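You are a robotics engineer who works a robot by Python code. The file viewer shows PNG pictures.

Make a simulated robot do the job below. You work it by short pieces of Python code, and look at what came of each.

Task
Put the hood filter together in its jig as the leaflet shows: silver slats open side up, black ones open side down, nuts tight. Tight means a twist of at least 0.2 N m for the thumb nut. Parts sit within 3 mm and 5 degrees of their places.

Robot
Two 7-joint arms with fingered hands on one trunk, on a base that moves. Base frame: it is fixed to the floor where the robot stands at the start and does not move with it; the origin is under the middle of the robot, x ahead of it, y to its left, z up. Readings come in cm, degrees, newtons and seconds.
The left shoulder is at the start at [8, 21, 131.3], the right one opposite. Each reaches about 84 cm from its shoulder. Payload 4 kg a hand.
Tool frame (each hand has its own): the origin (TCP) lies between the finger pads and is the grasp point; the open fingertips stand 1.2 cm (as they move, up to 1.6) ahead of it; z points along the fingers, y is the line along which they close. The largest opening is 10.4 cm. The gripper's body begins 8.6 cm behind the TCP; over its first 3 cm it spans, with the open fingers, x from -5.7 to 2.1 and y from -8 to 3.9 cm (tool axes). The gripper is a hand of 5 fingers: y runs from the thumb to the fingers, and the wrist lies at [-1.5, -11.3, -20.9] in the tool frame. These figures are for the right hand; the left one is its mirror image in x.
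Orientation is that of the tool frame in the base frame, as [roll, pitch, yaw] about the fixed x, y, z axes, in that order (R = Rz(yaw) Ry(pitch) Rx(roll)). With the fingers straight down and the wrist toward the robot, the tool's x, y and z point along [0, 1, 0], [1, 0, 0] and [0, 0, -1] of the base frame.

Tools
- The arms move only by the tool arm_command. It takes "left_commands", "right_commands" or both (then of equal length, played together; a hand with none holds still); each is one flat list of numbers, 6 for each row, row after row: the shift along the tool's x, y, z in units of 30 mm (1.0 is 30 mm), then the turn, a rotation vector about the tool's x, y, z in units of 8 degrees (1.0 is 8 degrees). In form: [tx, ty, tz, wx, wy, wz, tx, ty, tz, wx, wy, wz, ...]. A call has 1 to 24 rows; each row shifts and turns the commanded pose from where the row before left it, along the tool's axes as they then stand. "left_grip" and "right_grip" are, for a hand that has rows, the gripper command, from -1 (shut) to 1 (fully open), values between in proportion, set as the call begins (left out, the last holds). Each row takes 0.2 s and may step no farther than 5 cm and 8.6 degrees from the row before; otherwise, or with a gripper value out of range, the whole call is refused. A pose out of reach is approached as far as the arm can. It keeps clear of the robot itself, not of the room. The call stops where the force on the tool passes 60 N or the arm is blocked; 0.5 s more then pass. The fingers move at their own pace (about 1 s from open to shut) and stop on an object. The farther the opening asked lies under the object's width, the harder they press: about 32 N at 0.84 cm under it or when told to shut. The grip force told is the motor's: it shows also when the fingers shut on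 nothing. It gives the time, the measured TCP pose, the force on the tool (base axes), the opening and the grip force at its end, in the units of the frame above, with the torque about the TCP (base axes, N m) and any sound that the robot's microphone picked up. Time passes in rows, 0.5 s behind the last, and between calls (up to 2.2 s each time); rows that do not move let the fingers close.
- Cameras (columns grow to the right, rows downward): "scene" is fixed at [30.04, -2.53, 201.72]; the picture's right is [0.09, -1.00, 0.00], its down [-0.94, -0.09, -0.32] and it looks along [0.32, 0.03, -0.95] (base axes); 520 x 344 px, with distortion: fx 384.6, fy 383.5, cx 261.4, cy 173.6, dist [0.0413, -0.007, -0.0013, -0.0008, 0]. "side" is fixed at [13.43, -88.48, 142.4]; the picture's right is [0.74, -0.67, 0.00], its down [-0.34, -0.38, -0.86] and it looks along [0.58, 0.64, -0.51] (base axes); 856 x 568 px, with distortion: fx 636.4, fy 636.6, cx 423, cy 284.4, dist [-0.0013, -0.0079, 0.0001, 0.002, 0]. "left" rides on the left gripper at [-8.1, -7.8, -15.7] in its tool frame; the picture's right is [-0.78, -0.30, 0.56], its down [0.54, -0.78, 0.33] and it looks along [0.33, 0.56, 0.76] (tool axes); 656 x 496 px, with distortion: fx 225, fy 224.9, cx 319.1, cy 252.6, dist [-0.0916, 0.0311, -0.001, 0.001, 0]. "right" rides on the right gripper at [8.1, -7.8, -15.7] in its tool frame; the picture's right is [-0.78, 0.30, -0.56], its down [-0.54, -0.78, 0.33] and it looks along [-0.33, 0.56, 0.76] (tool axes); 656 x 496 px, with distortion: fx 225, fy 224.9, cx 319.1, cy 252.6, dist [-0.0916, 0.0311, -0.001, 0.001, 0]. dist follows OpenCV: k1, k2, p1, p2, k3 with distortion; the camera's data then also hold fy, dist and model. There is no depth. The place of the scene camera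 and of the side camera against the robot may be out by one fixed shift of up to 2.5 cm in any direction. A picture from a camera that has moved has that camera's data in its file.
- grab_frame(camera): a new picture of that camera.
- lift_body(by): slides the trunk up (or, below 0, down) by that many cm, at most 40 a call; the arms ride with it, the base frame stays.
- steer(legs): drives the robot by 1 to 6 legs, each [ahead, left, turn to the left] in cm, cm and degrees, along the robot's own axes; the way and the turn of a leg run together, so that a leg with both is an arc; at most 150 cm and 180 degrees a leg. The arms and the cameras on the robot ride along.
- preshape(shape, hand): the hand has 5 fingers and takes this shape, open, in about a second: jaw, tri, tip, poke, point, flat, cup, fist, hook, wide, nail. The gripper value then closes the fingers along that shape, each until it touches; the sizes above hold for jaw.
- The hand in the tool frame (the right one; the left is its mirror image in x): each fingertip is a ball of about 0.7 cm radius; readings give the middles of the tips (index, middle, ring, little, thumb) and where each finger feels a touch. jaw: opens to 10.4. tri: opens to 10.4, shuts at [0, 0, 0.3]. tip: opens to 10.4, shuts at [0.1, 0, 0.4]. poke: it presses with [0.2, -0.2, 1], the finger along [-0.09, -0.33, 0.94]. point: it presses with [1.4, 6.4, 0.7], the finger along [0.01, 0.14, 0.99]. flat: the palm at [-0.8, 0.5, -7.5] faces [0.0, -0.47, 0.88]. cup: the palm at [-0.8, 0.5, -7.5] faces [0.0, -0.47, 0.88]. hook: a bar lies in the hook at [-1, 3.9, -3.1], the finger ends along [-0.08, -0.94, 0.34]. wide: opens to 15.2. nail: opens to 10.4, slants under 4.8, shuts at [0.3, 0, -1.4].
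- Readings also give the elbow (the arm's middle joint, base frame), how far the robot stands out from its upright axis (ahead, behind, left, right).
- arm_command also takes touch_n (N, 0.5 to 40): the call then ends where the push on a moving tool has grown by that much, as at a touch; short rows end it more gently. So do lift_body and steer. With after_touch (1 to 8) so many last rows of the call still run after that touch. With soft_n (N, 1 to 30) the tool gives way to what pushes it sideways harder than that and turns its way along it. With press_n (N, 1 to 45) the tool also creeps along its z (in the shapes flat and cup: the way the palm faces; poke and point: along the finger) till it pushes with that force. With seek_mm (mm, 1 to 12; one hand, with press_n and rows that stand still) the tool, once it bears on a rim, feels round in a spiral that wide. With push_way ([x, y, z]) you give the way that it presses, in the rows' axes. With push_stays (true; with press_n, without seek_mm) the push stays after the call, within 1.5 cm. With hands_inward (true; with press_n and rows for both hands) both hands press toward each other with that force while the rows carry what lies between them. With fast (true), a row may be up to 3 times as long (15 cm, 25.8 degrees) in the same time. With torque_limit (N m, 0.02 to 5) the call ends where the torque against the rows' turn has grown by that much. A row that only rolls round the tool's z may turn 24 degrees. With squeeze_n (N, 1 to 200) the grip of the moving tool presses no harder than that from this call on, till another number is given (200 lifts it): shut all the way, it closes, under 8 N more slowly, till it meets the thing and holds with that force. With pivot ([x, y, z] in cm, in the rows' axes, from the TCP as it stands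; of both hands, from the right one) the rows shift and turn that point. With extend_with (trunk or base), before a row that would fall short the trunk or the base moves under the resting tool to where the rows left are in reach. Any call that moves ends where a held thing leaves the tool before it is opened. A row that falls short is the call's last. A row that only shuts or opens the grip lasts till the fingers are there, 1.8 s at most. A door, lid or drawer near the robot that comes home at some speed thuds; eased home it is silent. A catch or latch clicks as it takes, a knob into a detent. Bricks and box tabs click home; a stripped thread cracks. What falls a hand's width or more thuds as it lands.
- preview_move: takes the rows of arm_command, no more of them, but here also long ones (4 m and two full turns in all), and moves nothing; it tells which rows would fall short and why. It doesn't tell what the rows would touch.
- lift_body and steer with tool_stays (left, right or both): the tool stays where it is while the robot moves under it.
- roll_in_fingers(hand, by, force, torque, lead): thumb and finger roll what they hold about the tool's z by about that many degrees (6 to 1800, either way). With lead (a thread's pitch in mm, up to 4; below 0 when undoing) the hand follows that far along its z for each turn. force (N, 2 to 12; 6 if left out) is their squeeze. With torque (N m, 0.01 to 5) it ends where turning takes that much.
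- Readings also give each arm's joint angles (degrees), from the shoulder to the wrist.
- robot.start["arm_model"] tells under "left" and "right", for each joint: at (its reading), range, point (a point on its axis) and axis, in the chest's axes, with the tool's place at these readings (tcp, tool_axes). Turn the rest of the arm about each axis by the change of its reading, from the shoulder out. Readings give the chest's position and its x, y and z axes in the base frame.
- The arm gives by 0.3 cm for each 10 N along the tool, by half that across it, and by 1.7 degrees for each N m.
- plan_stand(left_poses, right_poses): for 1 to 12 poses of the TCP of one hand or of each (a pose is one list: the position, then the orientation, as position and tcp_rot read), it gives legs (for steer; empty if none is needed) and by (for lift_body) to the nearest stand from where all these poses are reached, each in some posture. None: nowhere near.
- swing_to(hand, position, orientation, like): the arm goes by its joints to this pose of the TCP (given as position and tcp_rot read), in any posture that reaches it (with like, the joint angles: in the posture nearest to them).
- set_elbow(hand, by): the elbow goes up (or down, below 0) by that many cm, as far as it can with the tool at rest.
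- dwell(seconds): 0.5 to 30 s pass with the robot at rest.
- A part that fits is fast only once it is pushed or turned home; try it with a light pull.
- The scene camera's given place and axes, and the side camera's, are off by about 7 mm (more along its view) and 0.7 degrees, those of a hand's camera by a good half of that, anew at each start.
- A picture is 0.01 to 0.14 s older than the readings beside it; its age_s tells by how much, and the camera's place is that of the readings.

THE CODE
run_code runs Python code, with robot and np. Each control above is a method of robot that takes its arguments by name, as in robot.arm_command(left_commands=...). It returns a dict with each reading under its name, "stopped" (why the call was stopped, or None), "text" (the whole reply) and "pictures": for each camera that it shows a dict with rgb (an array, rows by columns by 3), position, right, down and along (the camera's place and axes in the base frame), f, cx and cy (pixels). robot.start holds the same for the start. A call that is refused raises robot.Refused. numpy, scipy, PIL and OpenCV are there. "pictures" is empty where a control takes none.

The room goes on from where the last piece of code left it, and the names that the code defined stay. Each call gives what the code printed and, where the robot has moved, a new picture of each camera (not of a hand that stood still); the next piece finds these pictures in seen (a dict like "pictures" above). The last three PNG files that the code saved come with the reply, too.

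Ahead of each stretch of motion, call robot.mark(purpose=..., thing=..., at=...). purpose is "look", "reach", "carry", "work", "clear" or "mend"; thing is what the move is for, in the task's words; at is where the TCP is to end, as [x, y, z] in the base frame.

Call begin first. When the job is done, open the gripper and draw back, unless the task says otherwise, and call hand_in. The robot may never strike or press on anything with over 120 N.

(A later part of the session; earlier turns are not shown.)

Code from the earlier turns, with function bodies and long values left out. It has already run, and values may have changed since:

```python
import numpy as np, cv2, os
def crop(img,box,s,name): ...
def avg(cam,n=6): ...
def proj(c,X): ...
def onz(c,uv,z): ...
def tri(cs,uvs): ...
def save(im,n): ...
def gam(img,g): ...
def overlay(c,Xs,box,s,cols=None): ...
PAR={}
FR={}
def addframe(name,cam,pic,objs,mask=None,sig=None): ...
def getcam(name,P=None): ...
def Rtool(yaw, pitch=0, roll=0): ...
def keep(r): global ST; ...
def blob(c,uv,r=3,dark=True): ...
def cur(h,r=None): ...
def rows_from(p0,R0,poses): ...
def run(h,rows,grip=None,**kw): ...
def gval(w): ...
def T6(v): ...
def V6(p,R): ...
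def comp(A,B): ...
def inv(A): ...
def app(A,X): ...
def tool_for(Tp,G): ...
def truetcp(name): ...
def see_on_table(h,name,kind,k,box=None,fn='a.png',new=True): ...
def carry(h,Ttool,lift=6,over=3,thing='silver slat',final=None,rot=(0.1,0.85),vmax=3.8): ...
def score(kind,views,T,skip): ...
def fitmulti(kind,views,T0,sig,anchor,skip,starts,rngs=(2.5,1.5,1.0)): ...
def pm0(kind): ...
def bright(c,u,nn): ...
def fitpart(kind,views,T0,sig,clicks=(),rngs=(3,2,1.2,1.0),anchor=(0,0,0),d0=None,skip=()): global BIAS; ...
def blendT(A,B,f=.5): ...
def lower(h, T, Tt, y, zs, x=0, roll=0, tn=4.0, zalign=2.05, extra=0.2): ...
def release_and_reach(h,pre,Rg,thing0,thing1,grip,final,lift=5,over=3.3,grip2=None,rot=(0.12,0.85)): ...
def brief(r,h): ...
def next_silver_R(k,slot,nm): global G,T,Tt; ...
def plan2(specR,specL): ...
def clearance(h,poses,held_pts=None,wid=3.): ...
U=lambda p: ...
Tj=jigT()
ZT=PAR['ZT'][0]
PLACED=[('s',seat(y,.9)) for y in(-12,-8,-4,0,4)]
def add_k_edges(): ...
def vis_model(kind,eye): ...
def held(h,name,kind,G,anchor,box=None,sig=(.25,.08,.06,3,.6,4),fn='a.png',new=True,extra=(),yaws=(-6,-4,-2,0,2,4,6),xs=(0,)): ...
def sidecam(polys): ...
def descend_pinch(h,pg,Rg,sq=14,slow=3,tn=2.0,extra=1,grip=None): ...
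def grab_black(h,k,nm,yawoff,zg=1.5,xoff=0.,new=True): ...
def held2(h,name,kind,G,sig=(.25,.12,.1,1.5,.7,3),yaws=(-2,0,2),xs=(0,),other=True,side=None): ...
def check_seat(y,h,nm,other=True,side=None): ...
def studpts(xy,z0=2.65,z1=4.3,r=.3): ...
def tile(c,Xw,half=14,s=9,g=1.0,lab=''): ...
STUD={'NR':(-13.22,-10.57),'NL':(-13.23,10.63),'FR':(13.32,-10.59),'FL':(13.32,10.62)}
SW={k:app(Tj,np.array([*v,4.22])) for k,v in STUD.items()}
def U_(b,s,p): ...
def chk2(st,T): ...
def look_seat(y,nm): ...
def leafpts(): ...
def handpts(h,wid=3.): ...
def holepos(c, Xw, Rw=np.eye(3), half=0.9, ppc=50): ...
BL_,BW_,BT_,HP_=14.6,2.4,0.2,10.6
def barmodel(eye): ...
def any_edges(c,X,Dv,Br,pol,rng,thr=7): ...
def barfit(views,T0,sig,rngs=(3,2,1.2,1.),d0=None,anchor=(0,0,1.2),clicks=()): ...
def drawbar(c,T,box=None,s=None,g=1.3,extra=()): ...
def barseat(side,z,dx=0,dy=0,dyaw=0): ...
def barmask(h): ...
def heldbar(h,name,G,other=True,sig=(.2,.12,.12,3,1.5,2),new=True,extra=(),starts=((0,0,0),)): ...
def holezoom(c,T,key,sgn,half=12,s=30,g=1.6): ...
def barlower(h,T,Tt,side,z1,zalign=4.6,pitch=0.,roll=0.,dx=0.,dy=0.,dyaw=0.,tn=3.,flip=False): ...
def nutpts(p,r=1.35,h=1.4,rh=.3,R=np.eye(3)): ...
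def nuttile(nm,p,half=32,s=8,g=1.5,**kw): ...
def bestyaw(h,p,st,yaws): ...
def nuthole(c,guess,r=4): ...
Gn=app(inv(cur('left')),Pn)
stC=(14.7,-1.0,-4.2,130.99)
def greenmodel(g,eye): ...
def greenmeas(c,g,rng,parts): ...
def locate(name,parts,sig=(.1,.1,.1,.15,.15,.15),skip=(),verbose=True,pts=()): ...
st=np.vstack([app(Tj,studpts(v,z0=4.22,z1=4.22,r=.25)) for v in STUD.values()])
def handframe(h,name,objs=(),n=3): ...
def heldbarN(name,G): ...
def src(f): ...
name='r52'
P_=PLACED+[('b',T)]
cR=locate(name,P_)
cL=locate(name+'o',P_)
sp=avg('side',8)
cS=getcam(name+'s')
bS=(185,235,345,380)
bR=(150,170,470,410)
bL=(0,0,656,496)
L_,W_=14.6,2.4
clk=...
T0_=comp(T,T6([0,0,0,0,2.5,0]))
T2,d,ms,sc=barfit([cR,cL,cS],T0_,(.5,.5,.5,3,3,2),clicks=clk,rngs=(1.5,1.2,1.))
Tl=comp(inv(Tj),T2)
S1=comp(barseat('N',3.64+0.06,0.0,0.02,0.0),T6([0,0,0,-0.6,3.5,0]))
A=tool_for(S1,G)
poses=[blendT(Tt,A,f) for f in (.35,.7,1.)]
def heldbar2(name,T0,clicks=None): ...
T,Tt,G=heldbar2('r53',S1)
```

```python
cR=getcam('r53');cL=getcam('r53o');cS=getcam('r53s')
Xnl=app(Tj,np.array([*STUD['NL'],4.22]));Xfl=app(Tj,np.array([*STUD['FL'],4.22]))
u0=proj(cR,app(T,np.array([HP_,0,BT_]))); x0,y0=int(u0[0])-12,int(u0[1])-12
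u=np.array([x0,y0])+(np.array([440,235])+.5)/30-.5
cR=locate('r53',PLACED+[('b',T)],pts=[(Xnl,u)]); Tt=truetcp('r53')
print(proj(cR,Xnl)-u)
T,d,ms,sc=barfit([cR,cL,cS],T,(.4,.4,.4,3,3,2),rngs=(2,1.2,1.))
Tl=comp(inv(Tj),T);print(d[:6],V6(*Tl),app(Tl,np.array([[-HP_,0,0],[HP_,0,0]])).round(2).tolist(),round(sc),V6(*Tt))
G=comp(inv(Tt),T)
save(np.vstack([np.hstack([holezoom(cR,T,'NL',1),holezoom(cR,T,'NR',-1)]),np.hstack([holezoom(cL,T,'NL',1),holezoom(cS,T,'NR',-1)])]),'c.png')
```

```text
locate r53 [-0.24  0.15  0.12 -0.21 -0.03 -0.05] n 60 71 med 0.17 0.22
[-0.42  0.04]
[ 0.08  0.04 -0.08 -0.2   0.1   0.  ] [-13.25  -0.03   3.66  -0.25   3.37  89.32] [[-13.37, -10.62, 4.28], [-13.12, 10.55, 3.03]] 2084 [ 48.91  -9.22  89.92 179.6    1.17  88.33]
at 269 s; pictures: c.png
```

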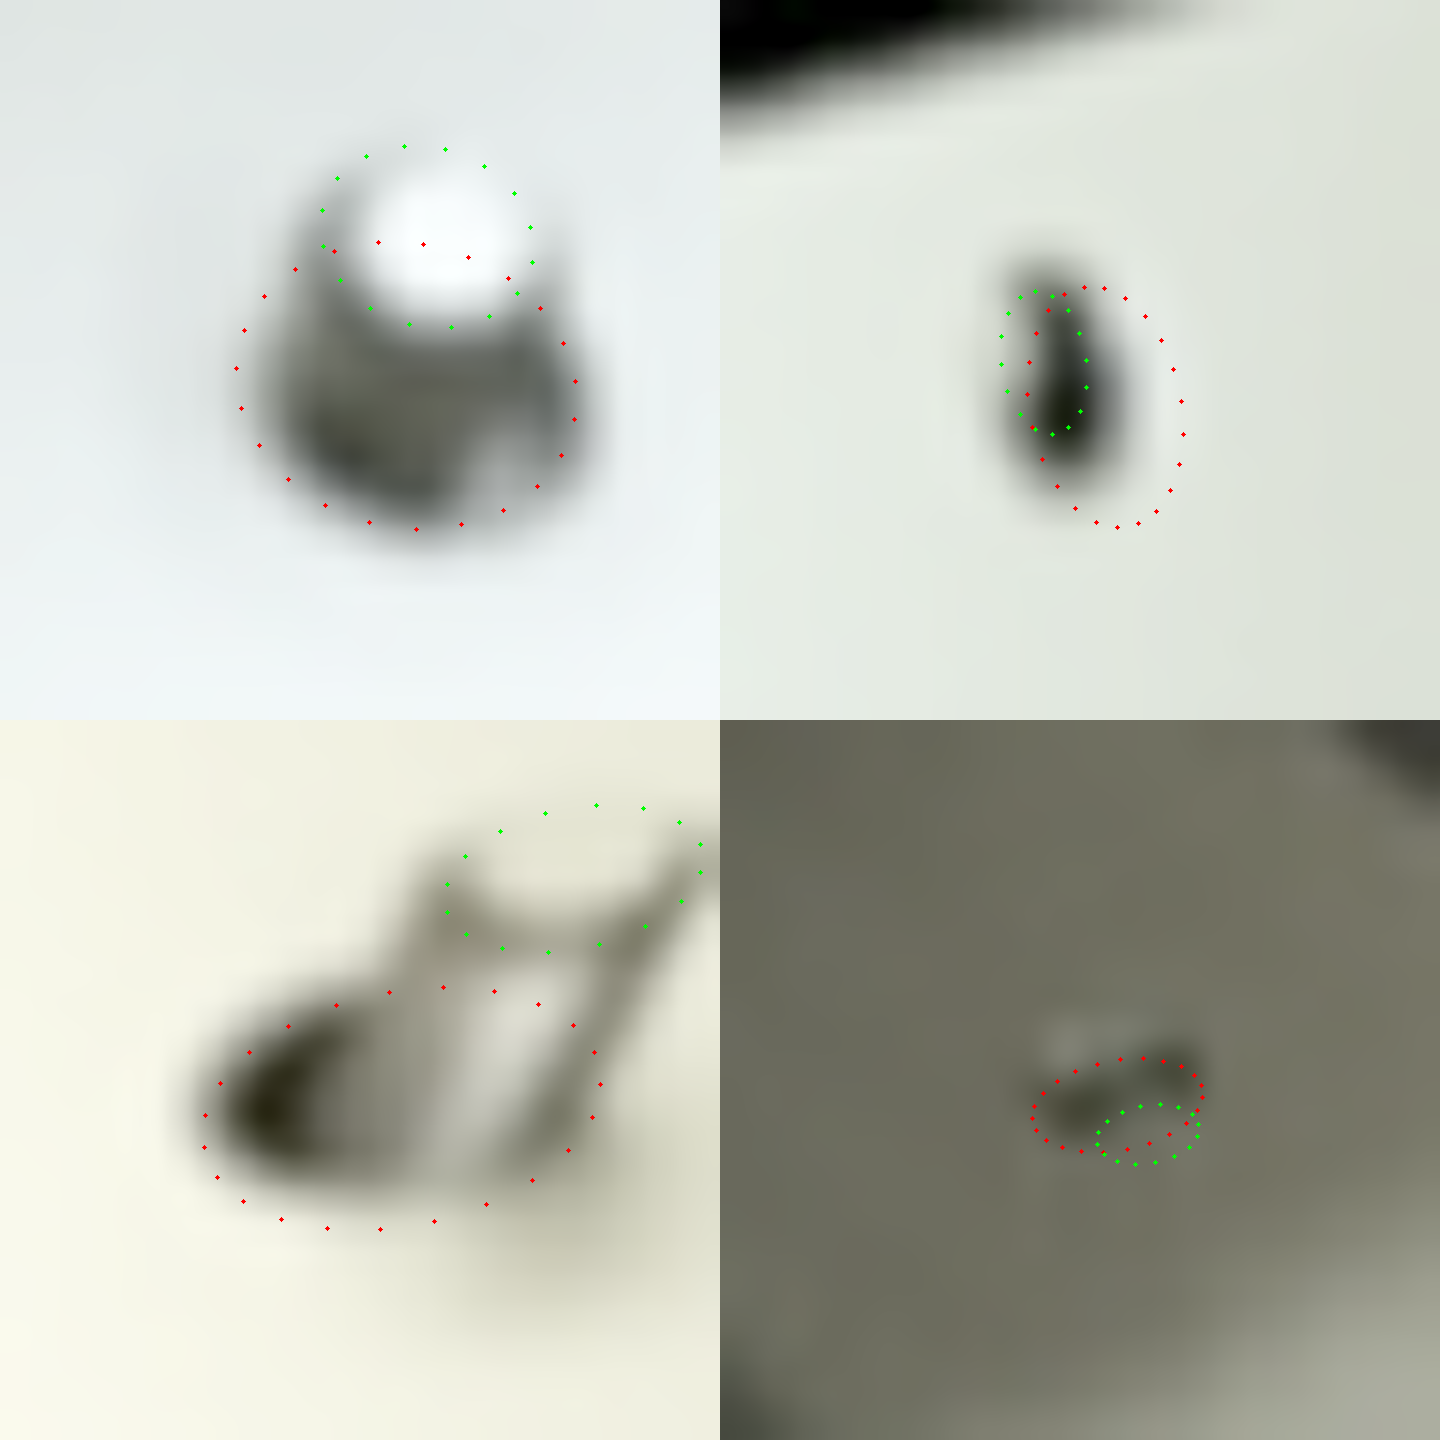

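```python
def barS(zc,pit,roll=0.,dx=0.,dy=0.03,dyaw=0.): return comp(barseat('N',zc,dx,dy,dyaw),T6([0,0,0,roll,pit,0]))
seq=[barS(3.68,3.37,-.2,-.01,0.0,-.3),barS(3.68,3.37,-.1,0,0.03,0.0)]
for f in np.linspace(0,1,11)[1:]:
    pit=3.37*(1-f); seq.append(barS(2.80+(3.68-2.80)*(1-f),pit))
poses=[tool_for(S,G) for S in seq]
print(V6(*Tt));print(V6(*poses[1]));print(V6(*poses[-1]))
robot.mark(purpose='carry',thing='near bar',at=poses[-1][0].round(1).tolist())
r=run('right',rows_from(Tt[0],Tt[1],poses),touch_n=3)
Sg=comp((Tt[0]+cur('right')[0]-FR['r53']['tcp'][0],cur('right')[1]@FR['r53']['tcp'][1].T@Tt[1]),G); print(V6(*comp(inv(Tj),Sg)))
T,Tt,G=heldbar2('r54',Sg); print(V6(*Tt))
```

```text
[ 48.91  -9.22  89.92 179.6    1.17  88.33]
[ 48.93  -9.13  89.94 179.74   1.16  89.03]
[ 48.93  -9.2   89.07 179.82  -2.21  89.03]
t 271.9 right [49.07 -9.36 89.33] [180.0, -2.5, 89.5] F [-0.3, -0.3, 0.6] w 0.77 gf 20.0 q [ 16 -21 -41 115 -23 -63  19] | stop: 
      ['right_touch: [[0.71, 0.49, 0.39], [-0.89, 0.55, 0.29], -, -, [-0.17, -0.72, 0.19]]']
[-13.27  -0.06   2.76   0.38  -0.22  90.45]
locate r54 [ 0.03  0.1   0.08 -0.08 -0.03 -0.08] n 70 79 med 0.21 0.2
locate r54o [-0.04  0.22 -0.09 -0.08 -0.01 -0.02] n 104 40 med 0.1 0.2
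[ 0.01 -0.07 -0.22 -0.25  1.59  0.08] [-13.2   -0.07   2.79   0.13  -0.13  90.52] [[-13.1, -10.67, 2.76], [-13.29, 10.53, 2.81]] 2311
[  49.02   -9.47   89.24 -179.89   -2.45   89.53]
at 272 s; pictures: scene, right, side, a.png, b.png, c.png
```

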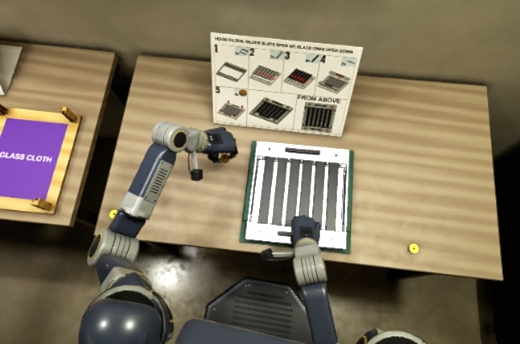

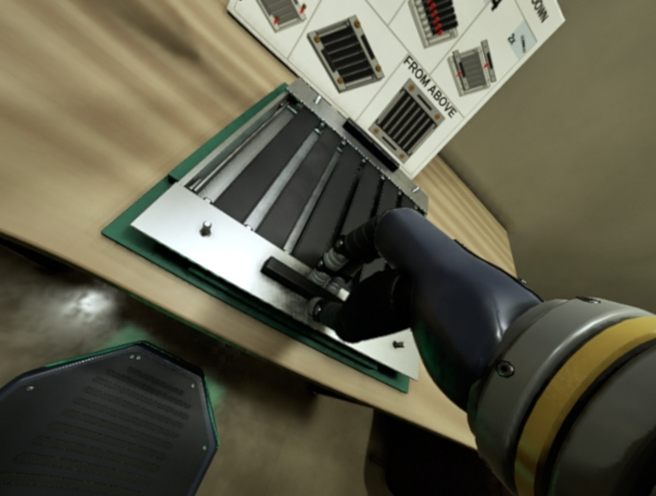

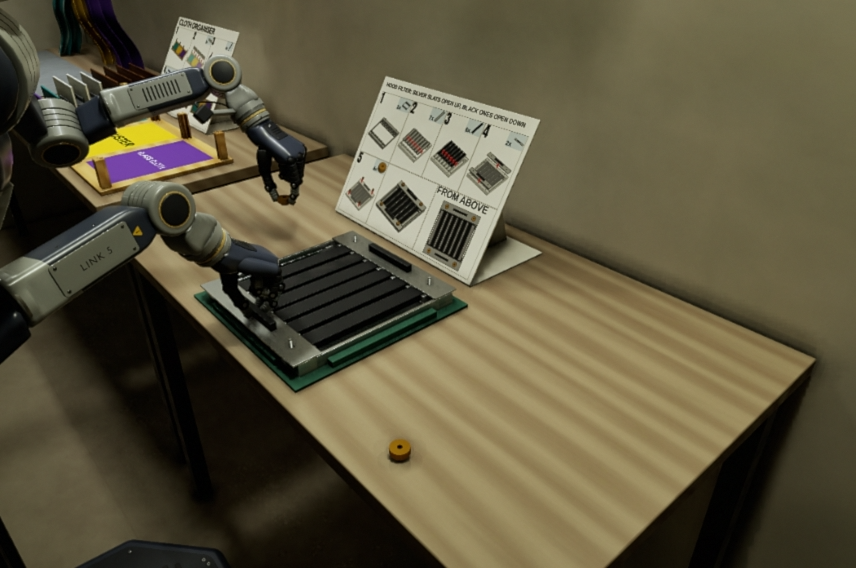

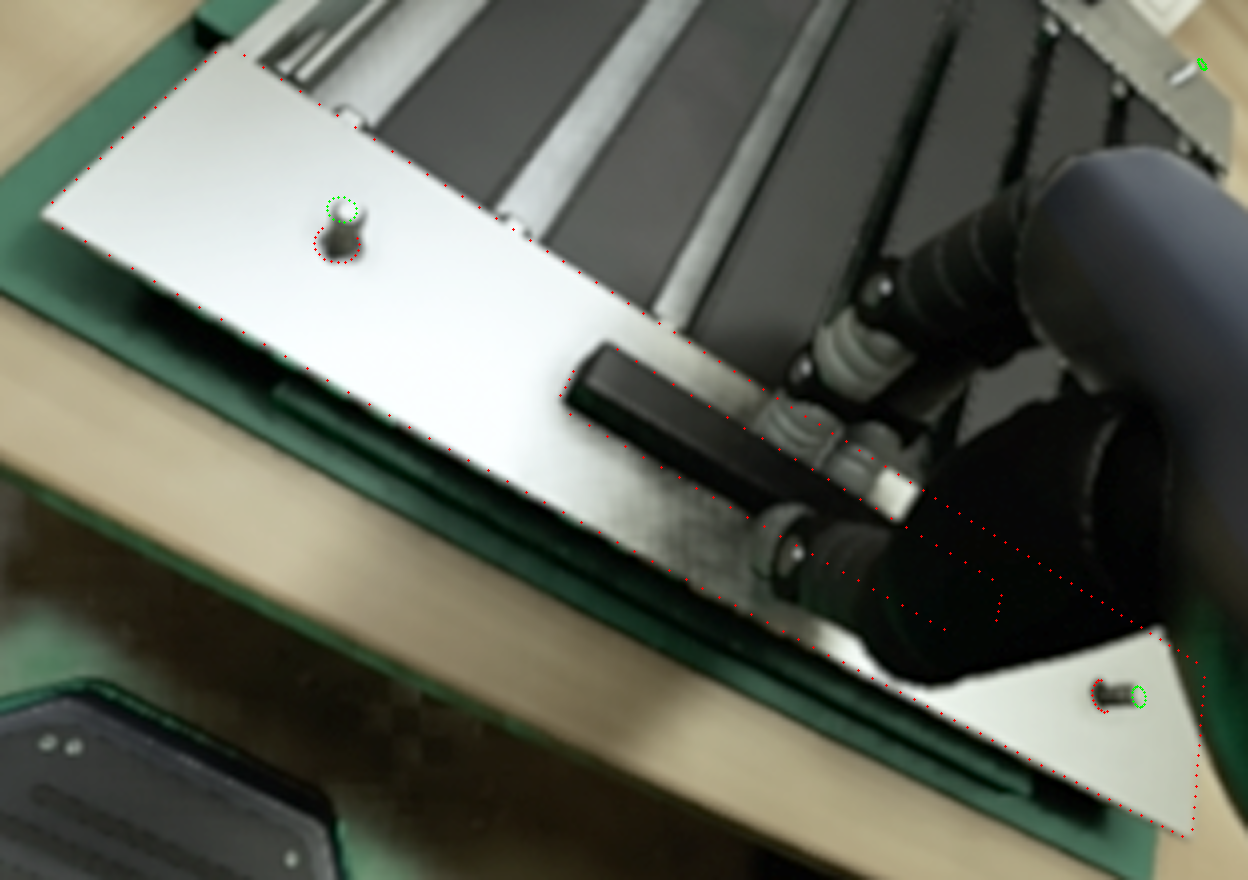

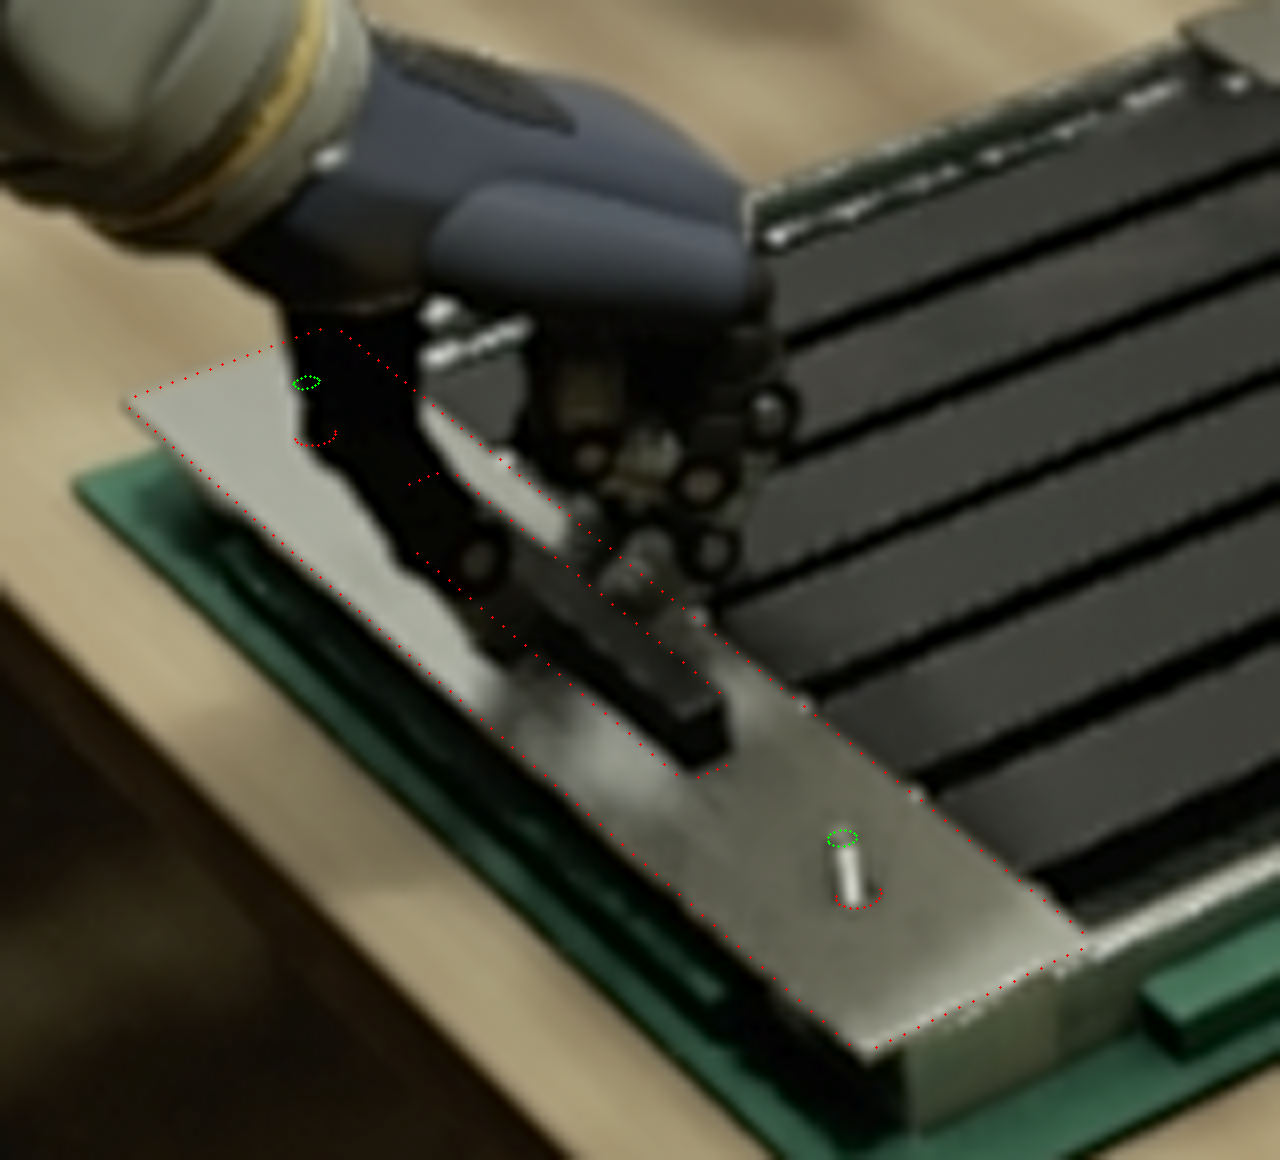

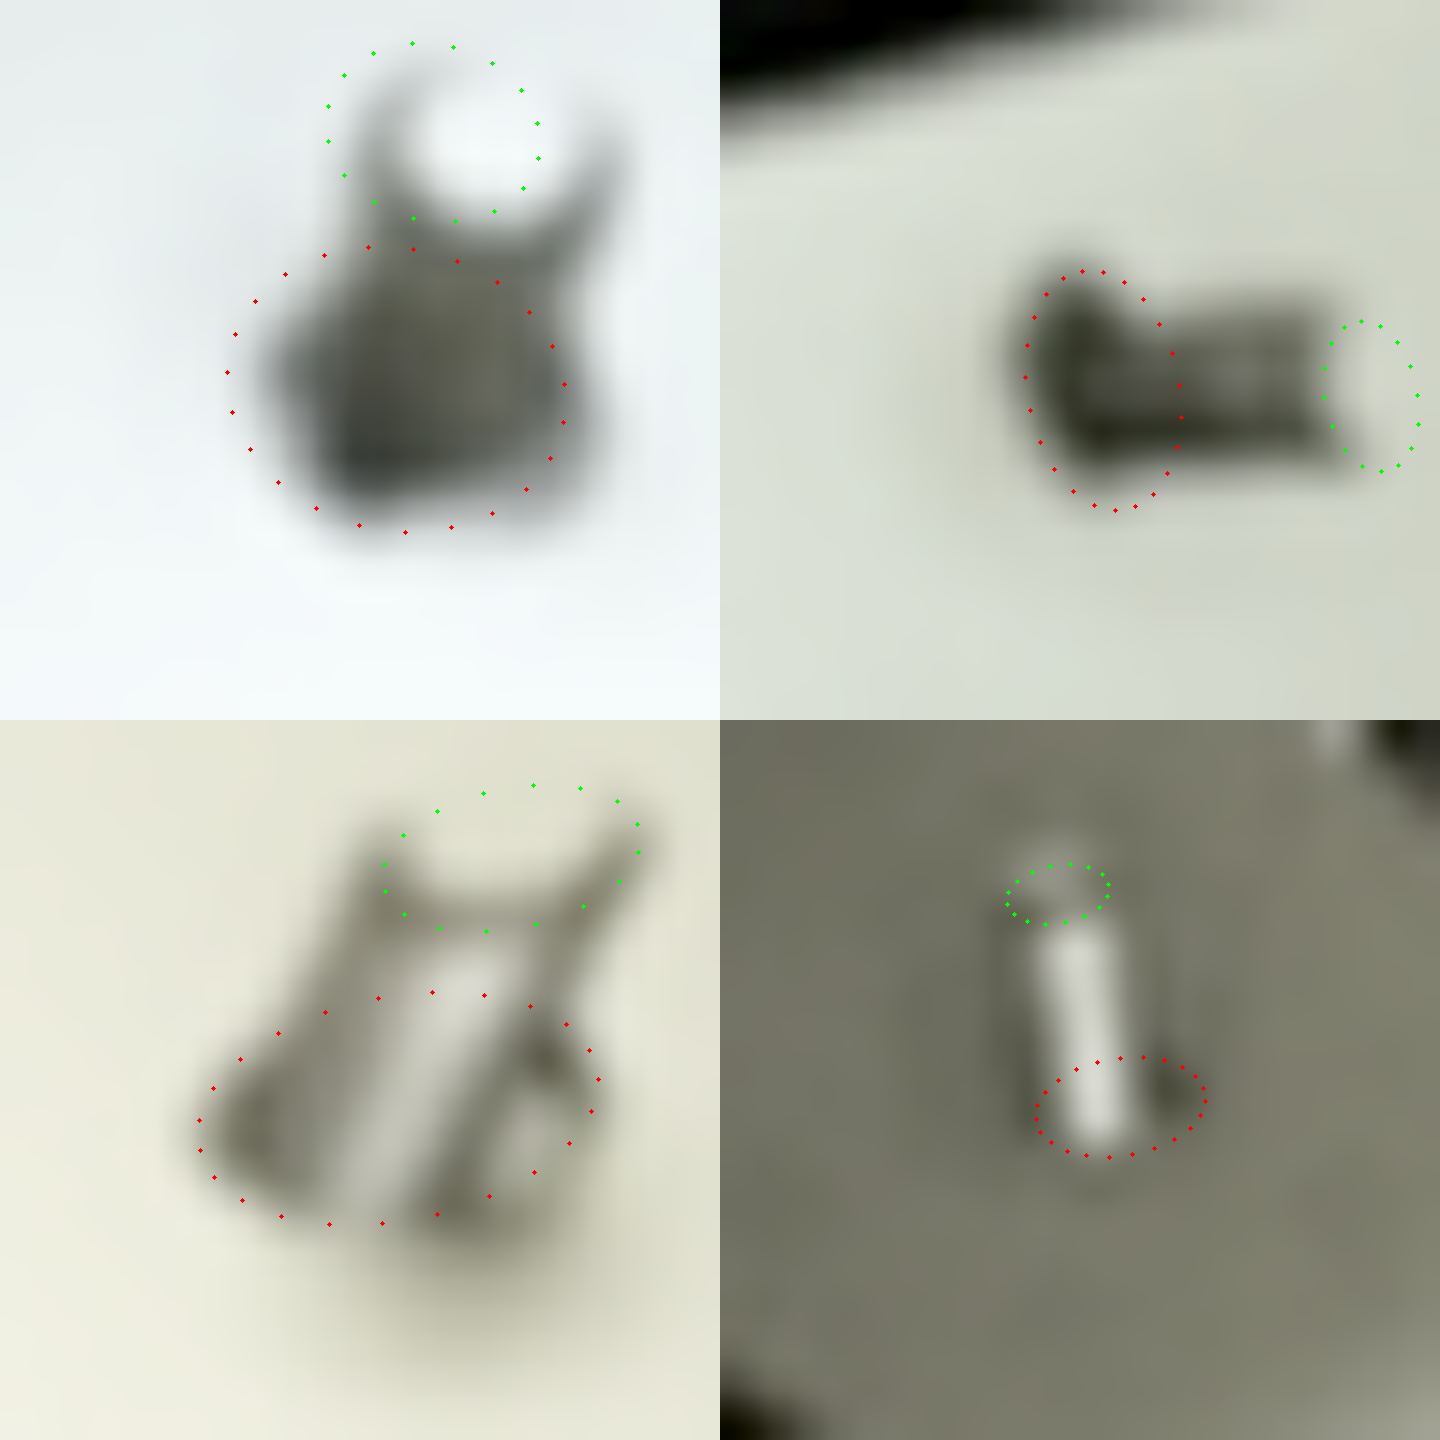

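```python
PLACED.append(('b',T))
print(SW)
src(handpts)
for yw in (10,25,35,45,55,70,85):
    print('FL left',yw,clearance('left',[(np.array([75.63,.62,89.3]),Rtool(yw))]),bestyaw('left',np.array([75.63,.62,89.8]),stC,[yw]))
for yw in (80,90,100,110,120,135,150):
    print('FR right',yw,clearance('right',[(np.array([75.12,-20.58,89.3]),Rtool(yw))]),bestyaw('right',np.array([75.12,-20.58,89.8]),stC,[yw]),bestyaw('right',np.array([48.39,-44.11,86.4]),stC,[yw]))
print(bestyaw('right',np.array([48.59,-19.93,89.8]),stC,[60,75,90,105,120,135]))
print(bestyaw('left',np.array([48.59,-19.93,89.8]),stC,[-20,-5,10,25,40]))
print(bestyaw('left',np.array([49.09,1.27,89.8]),stC,[-5,10,25,40,55,70]))
print(ST['left_fingertips'],ST['left_touch'] if 'left_touch' in ST else None,Gn)
```

```text
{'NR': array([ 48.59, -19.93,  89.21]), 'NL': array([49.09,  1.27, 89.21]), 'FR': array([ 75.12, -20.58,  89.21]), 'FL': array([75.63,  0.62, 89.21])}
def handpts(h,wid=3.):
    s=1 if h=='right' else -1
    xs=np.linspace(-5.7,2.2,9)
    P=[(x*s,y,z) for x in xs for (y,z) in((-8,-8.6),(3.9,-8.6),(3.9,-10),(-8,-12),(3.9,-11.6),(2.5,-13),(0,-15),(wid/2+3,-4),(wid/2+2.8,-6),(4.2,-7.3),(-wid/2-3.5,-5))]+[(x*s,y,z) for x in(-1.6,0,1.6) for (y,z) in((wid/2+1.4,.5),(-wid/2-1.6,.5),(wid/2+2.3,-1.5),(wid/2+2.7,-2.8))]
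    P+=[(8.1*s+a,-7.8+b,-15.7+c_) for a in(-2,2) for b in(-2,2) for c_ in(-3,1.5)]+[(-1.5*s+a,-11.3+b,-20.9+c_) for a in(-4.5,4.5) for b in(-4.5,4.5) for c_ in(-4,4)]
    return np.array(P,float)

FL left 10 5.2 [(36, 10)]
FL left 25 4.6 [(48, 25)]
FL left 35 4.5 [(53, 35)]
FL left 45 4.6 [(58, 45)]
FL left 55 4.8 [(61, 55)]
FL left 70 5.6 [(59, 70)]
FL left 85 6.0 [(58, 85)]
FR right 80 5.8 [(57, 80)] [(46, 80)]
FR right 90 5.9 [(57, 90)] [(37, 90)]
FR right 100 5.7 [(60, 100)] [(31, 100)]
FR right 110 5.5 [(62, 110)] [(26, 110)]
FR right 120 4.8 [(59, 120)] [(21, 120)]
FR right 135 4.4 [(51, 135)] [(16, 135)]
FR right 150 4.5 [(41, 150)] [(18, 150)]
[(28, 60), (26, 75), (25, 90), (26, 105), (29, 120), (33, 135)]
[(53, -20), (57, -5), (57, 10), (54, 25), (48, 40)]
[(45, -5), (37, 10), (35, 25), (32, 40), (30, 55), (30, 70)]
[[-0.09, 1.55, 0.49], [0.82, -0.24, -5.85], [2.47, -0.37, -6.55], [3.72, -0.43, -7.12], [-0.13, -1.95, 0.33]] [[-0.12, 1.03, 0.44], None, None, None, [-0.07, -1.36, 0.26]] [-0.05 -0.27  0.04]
at 272 s; pictures: none, as the robot has not moved
```

```python
pR=np.array([48.39,-44.11,ZT+8.5]); RR=Rtool(82)
robot.mark(purpose='clear',thing='near bar',at=[49.1,-10,94.5])
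r=run('right',[0]*6,gval(2.6))
RL=Rtool(48); pL=SW['FL']+[0,0,0.9+1.38]-RL@Gn
p0,_=cur('right'); q0,_=cur('left')
cmd=plan2(([p0+[0,0,5.5],pR+[0,6,1.5],pR],RR,dict(rot=(.15,1),rad=[3,4],v0=.8)),([np.r_[pL[:2],pL[2]+2.5],pL],RL,dict(rot=(0,.85),rad=2.2,v1=.5)))
print(len(cmd['left_commands'])//6)
robot.mark(purpose='carry',thing='thumb nut',at=pL.round(1).tolist())
r=keep(robot.arm_command(**cmd)); brief(r,'right'); brief(r,'left'); print(pL)
robot.mark(purpose='reach',thing='thumb nut',at=[48.4,-44.1,86.4])
r=keep(robot.preshape(shape='tip',hand='right')); brief(r,'right')
c=handframe('left','l55',[],8); crop(gam(c['rgb'],1.3),(240,210,420,350),8,'a.png')
c=handframe('right','r55',[],6)
sp=avg('side',8); crop(gam(sp['rgb'],1.3),(310,180,410,270),12,'b.png')
```

```text
t 273.4 right [49.08 -9.4  89.29] [179.9, -2.5, 89.5] F [-0.7, 1.2, -0.1] w 2.69 gf 0.1 q [ 16 -21 -41 115 -23 -63  19] | stop: 
      ['right_mean force: [0.11, 0.13, 0.14]']
12
t 277.0 right [ 48.38 -43.99  93.55] [179.7, -0.1, 81.7] F [0.1, 0.0, 0.1] w 2.69 gf 0.0 q [ 42   3   9 110  26 -86 -42] | stop: 
t 277.0 left [75.86  0.5  91.55] [-180.0, -0.3, 47.8] F [0.6, 0.4, 0.0] w 1.78 gf 6.7 q [ 21  47 -60  64  45 -55 -10] | stop: 
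      ['left_touch: [[-0.08, 1.1, 0.4], -, -, -, [-0.06, -1.39, 0.24]]']
[75.86  0.48 91.53]
t 277.9 right [ 48.37 -43.97  93.56] [179.7, -0.1, 81.7] F [-0.3, 0.5, -0.1] w 10.18 gf 0.1 q [ 42   3   9 110  26 -86 -42] | stop:
at 278 s; pictures: scene, right, left, side, a.png, b.png
```

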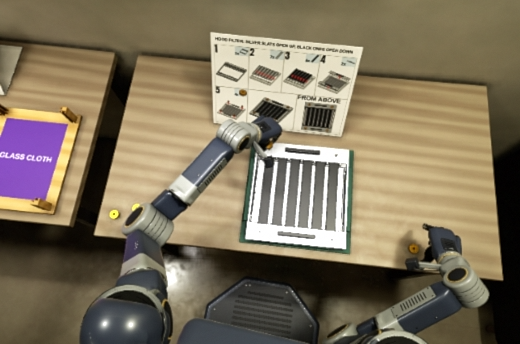

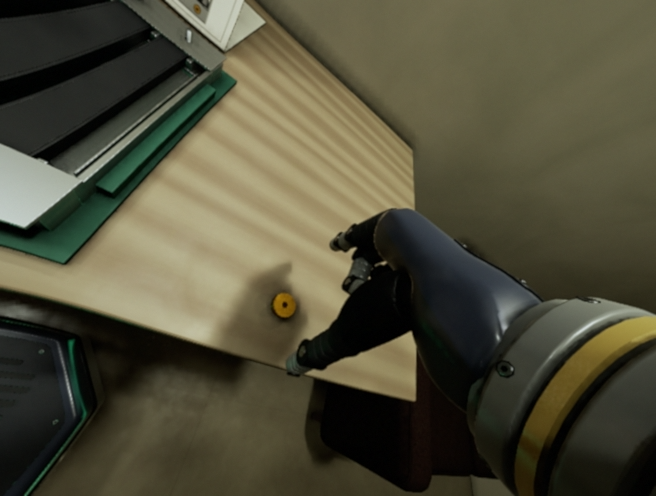

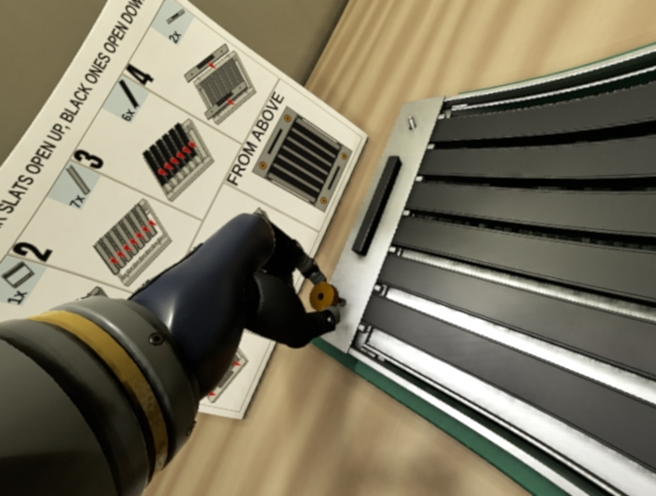

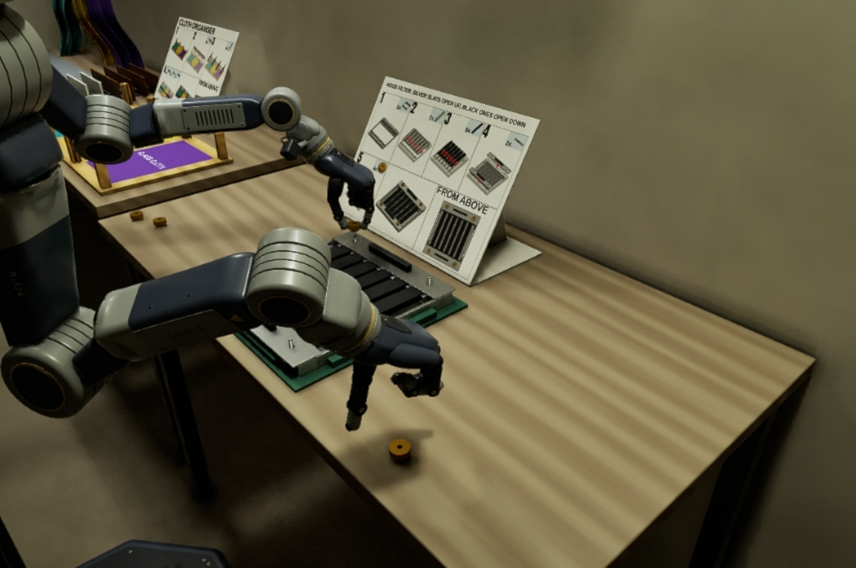

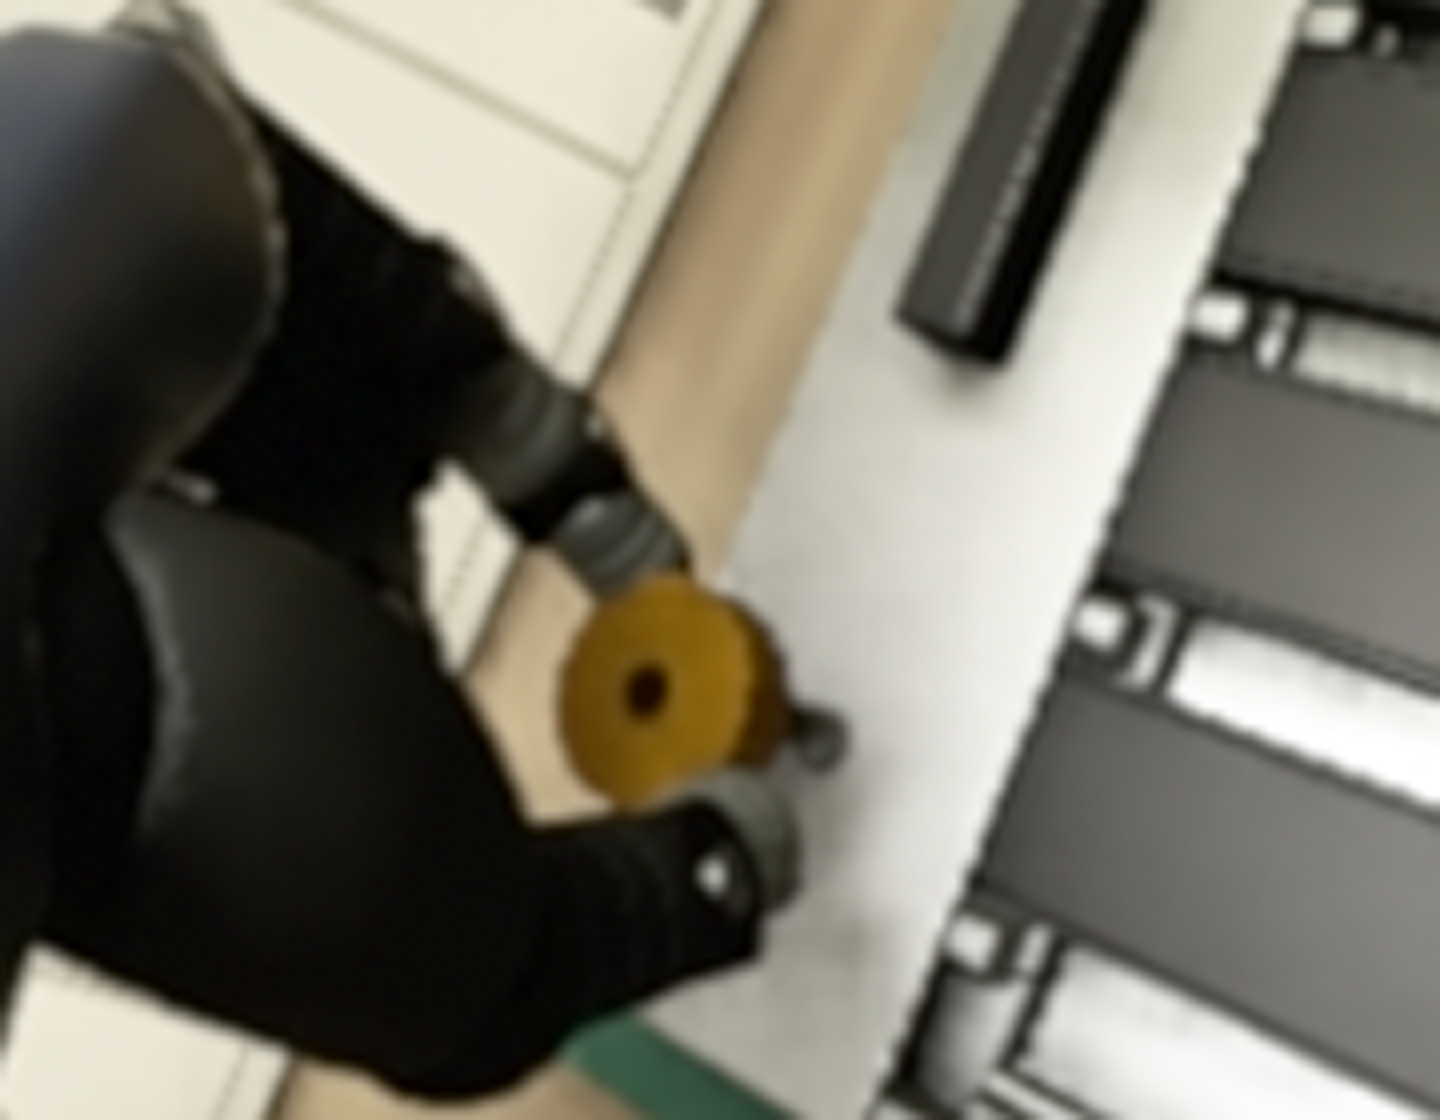

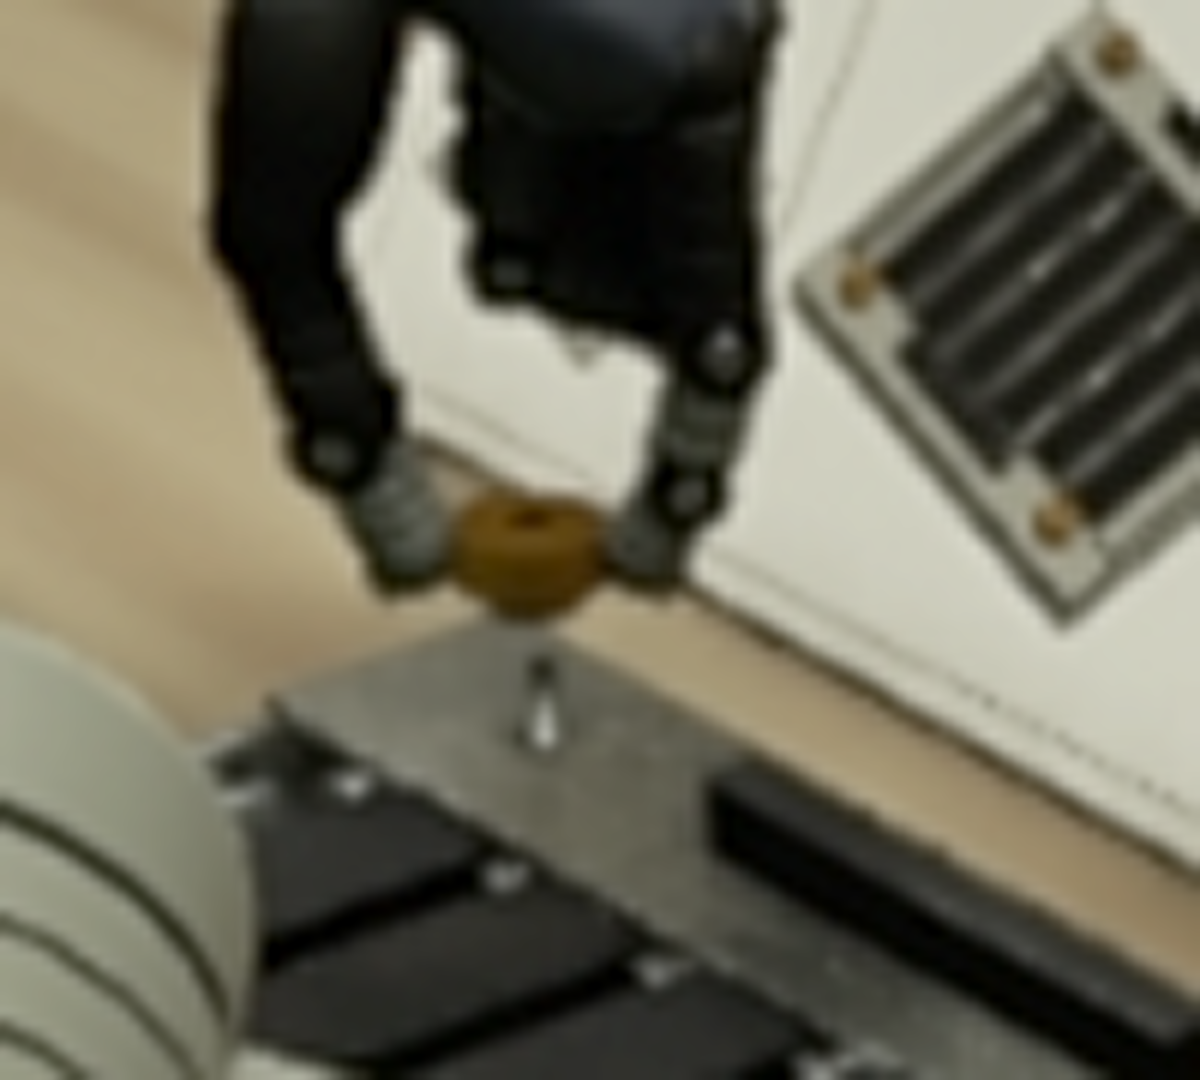

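```python
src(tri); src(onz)
cL=locate('l55',PLACED); Tt=truetcp('l55'); print(V6(*Tt))
addframe('l55s','side',sp,[]); FR['l55s']['mask']=FR['side49']['mask']; PAR['e_l55s']=PAR['e_side49']; cS=getcam('l55s')
bS=(310,180,410,270); bL=(240,210,420,350)
uL=blob(cL,U_(bL,8,(647,690)),5); uS=U_(bS,12,(533,518))
print(uL,uS, 'stud top side',(proj(cS,SW['FL'])-bS[:2]+.5)*12-.5,'base',(proj(cS,SW['FL']-[0,0,1.35])-bS[:2]+.5)*12-.5)
X=tri([cL,cS],[uL,uS]); print(X)
def nutmodel(top,ax=np.array([0,0,1.]),R_=1.25,rc=.75,hw=.98,n=36):
    ax=ax/np.linalg.norm(ax); a=np.cross(ax,[0,1,0]);a/=np.linalg.norm(a); b=np.cross(ax,a)
    t=np.linspace(0,2*np.pi,n,endpoint=False); C=np.outer(np.cos(t),a)+np.outer(np.sin(t),b)
    return np.vstack([C*R_,C[::2]*.27,C*R_-ax*hw,C*rc-ax*1.38])+top
Xn=X[0] if isinstance(X,tuple) else X
print(Xn-SW['FL'],app(inv(Tt),Xn))
sm=app(Tj,studpts(STUD['FL'],2.87,4.22,.25))
def G_(c,g): c=dict(c);c['rgb']=gam(c['rgb'],g);return c
save(overlay(G_(cL,1.5),[nutmodel(Xn),sm],(300,270,360,325),22,[(255,0,0),(0,255,0)]),'a.png')
save(overlay(G_(cS,1.5),[nutmodel(Xn),sm],(335,212,375,250),30,[(255,0,0),(0,255,0)]),'b.png')
```

```text
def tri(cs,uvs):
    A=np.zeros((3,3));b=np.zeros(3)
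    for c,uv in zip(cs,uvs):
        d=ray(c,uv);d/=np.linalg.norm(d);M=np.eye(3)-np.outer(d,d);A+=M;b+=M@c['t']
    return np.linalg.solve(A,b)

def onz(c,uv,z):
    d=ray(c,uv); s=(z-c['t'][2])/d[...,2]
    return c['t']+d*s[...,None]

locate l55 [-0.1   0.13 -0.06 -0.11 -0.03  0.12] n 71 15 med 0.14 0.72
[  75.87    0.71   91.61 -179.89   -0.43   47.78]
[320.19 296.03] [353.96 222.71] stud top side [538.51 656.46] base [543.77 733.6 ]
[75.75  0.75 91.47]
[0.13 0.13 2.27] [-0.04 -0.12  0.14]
at 278 s; pictures: a.png, b.png
```

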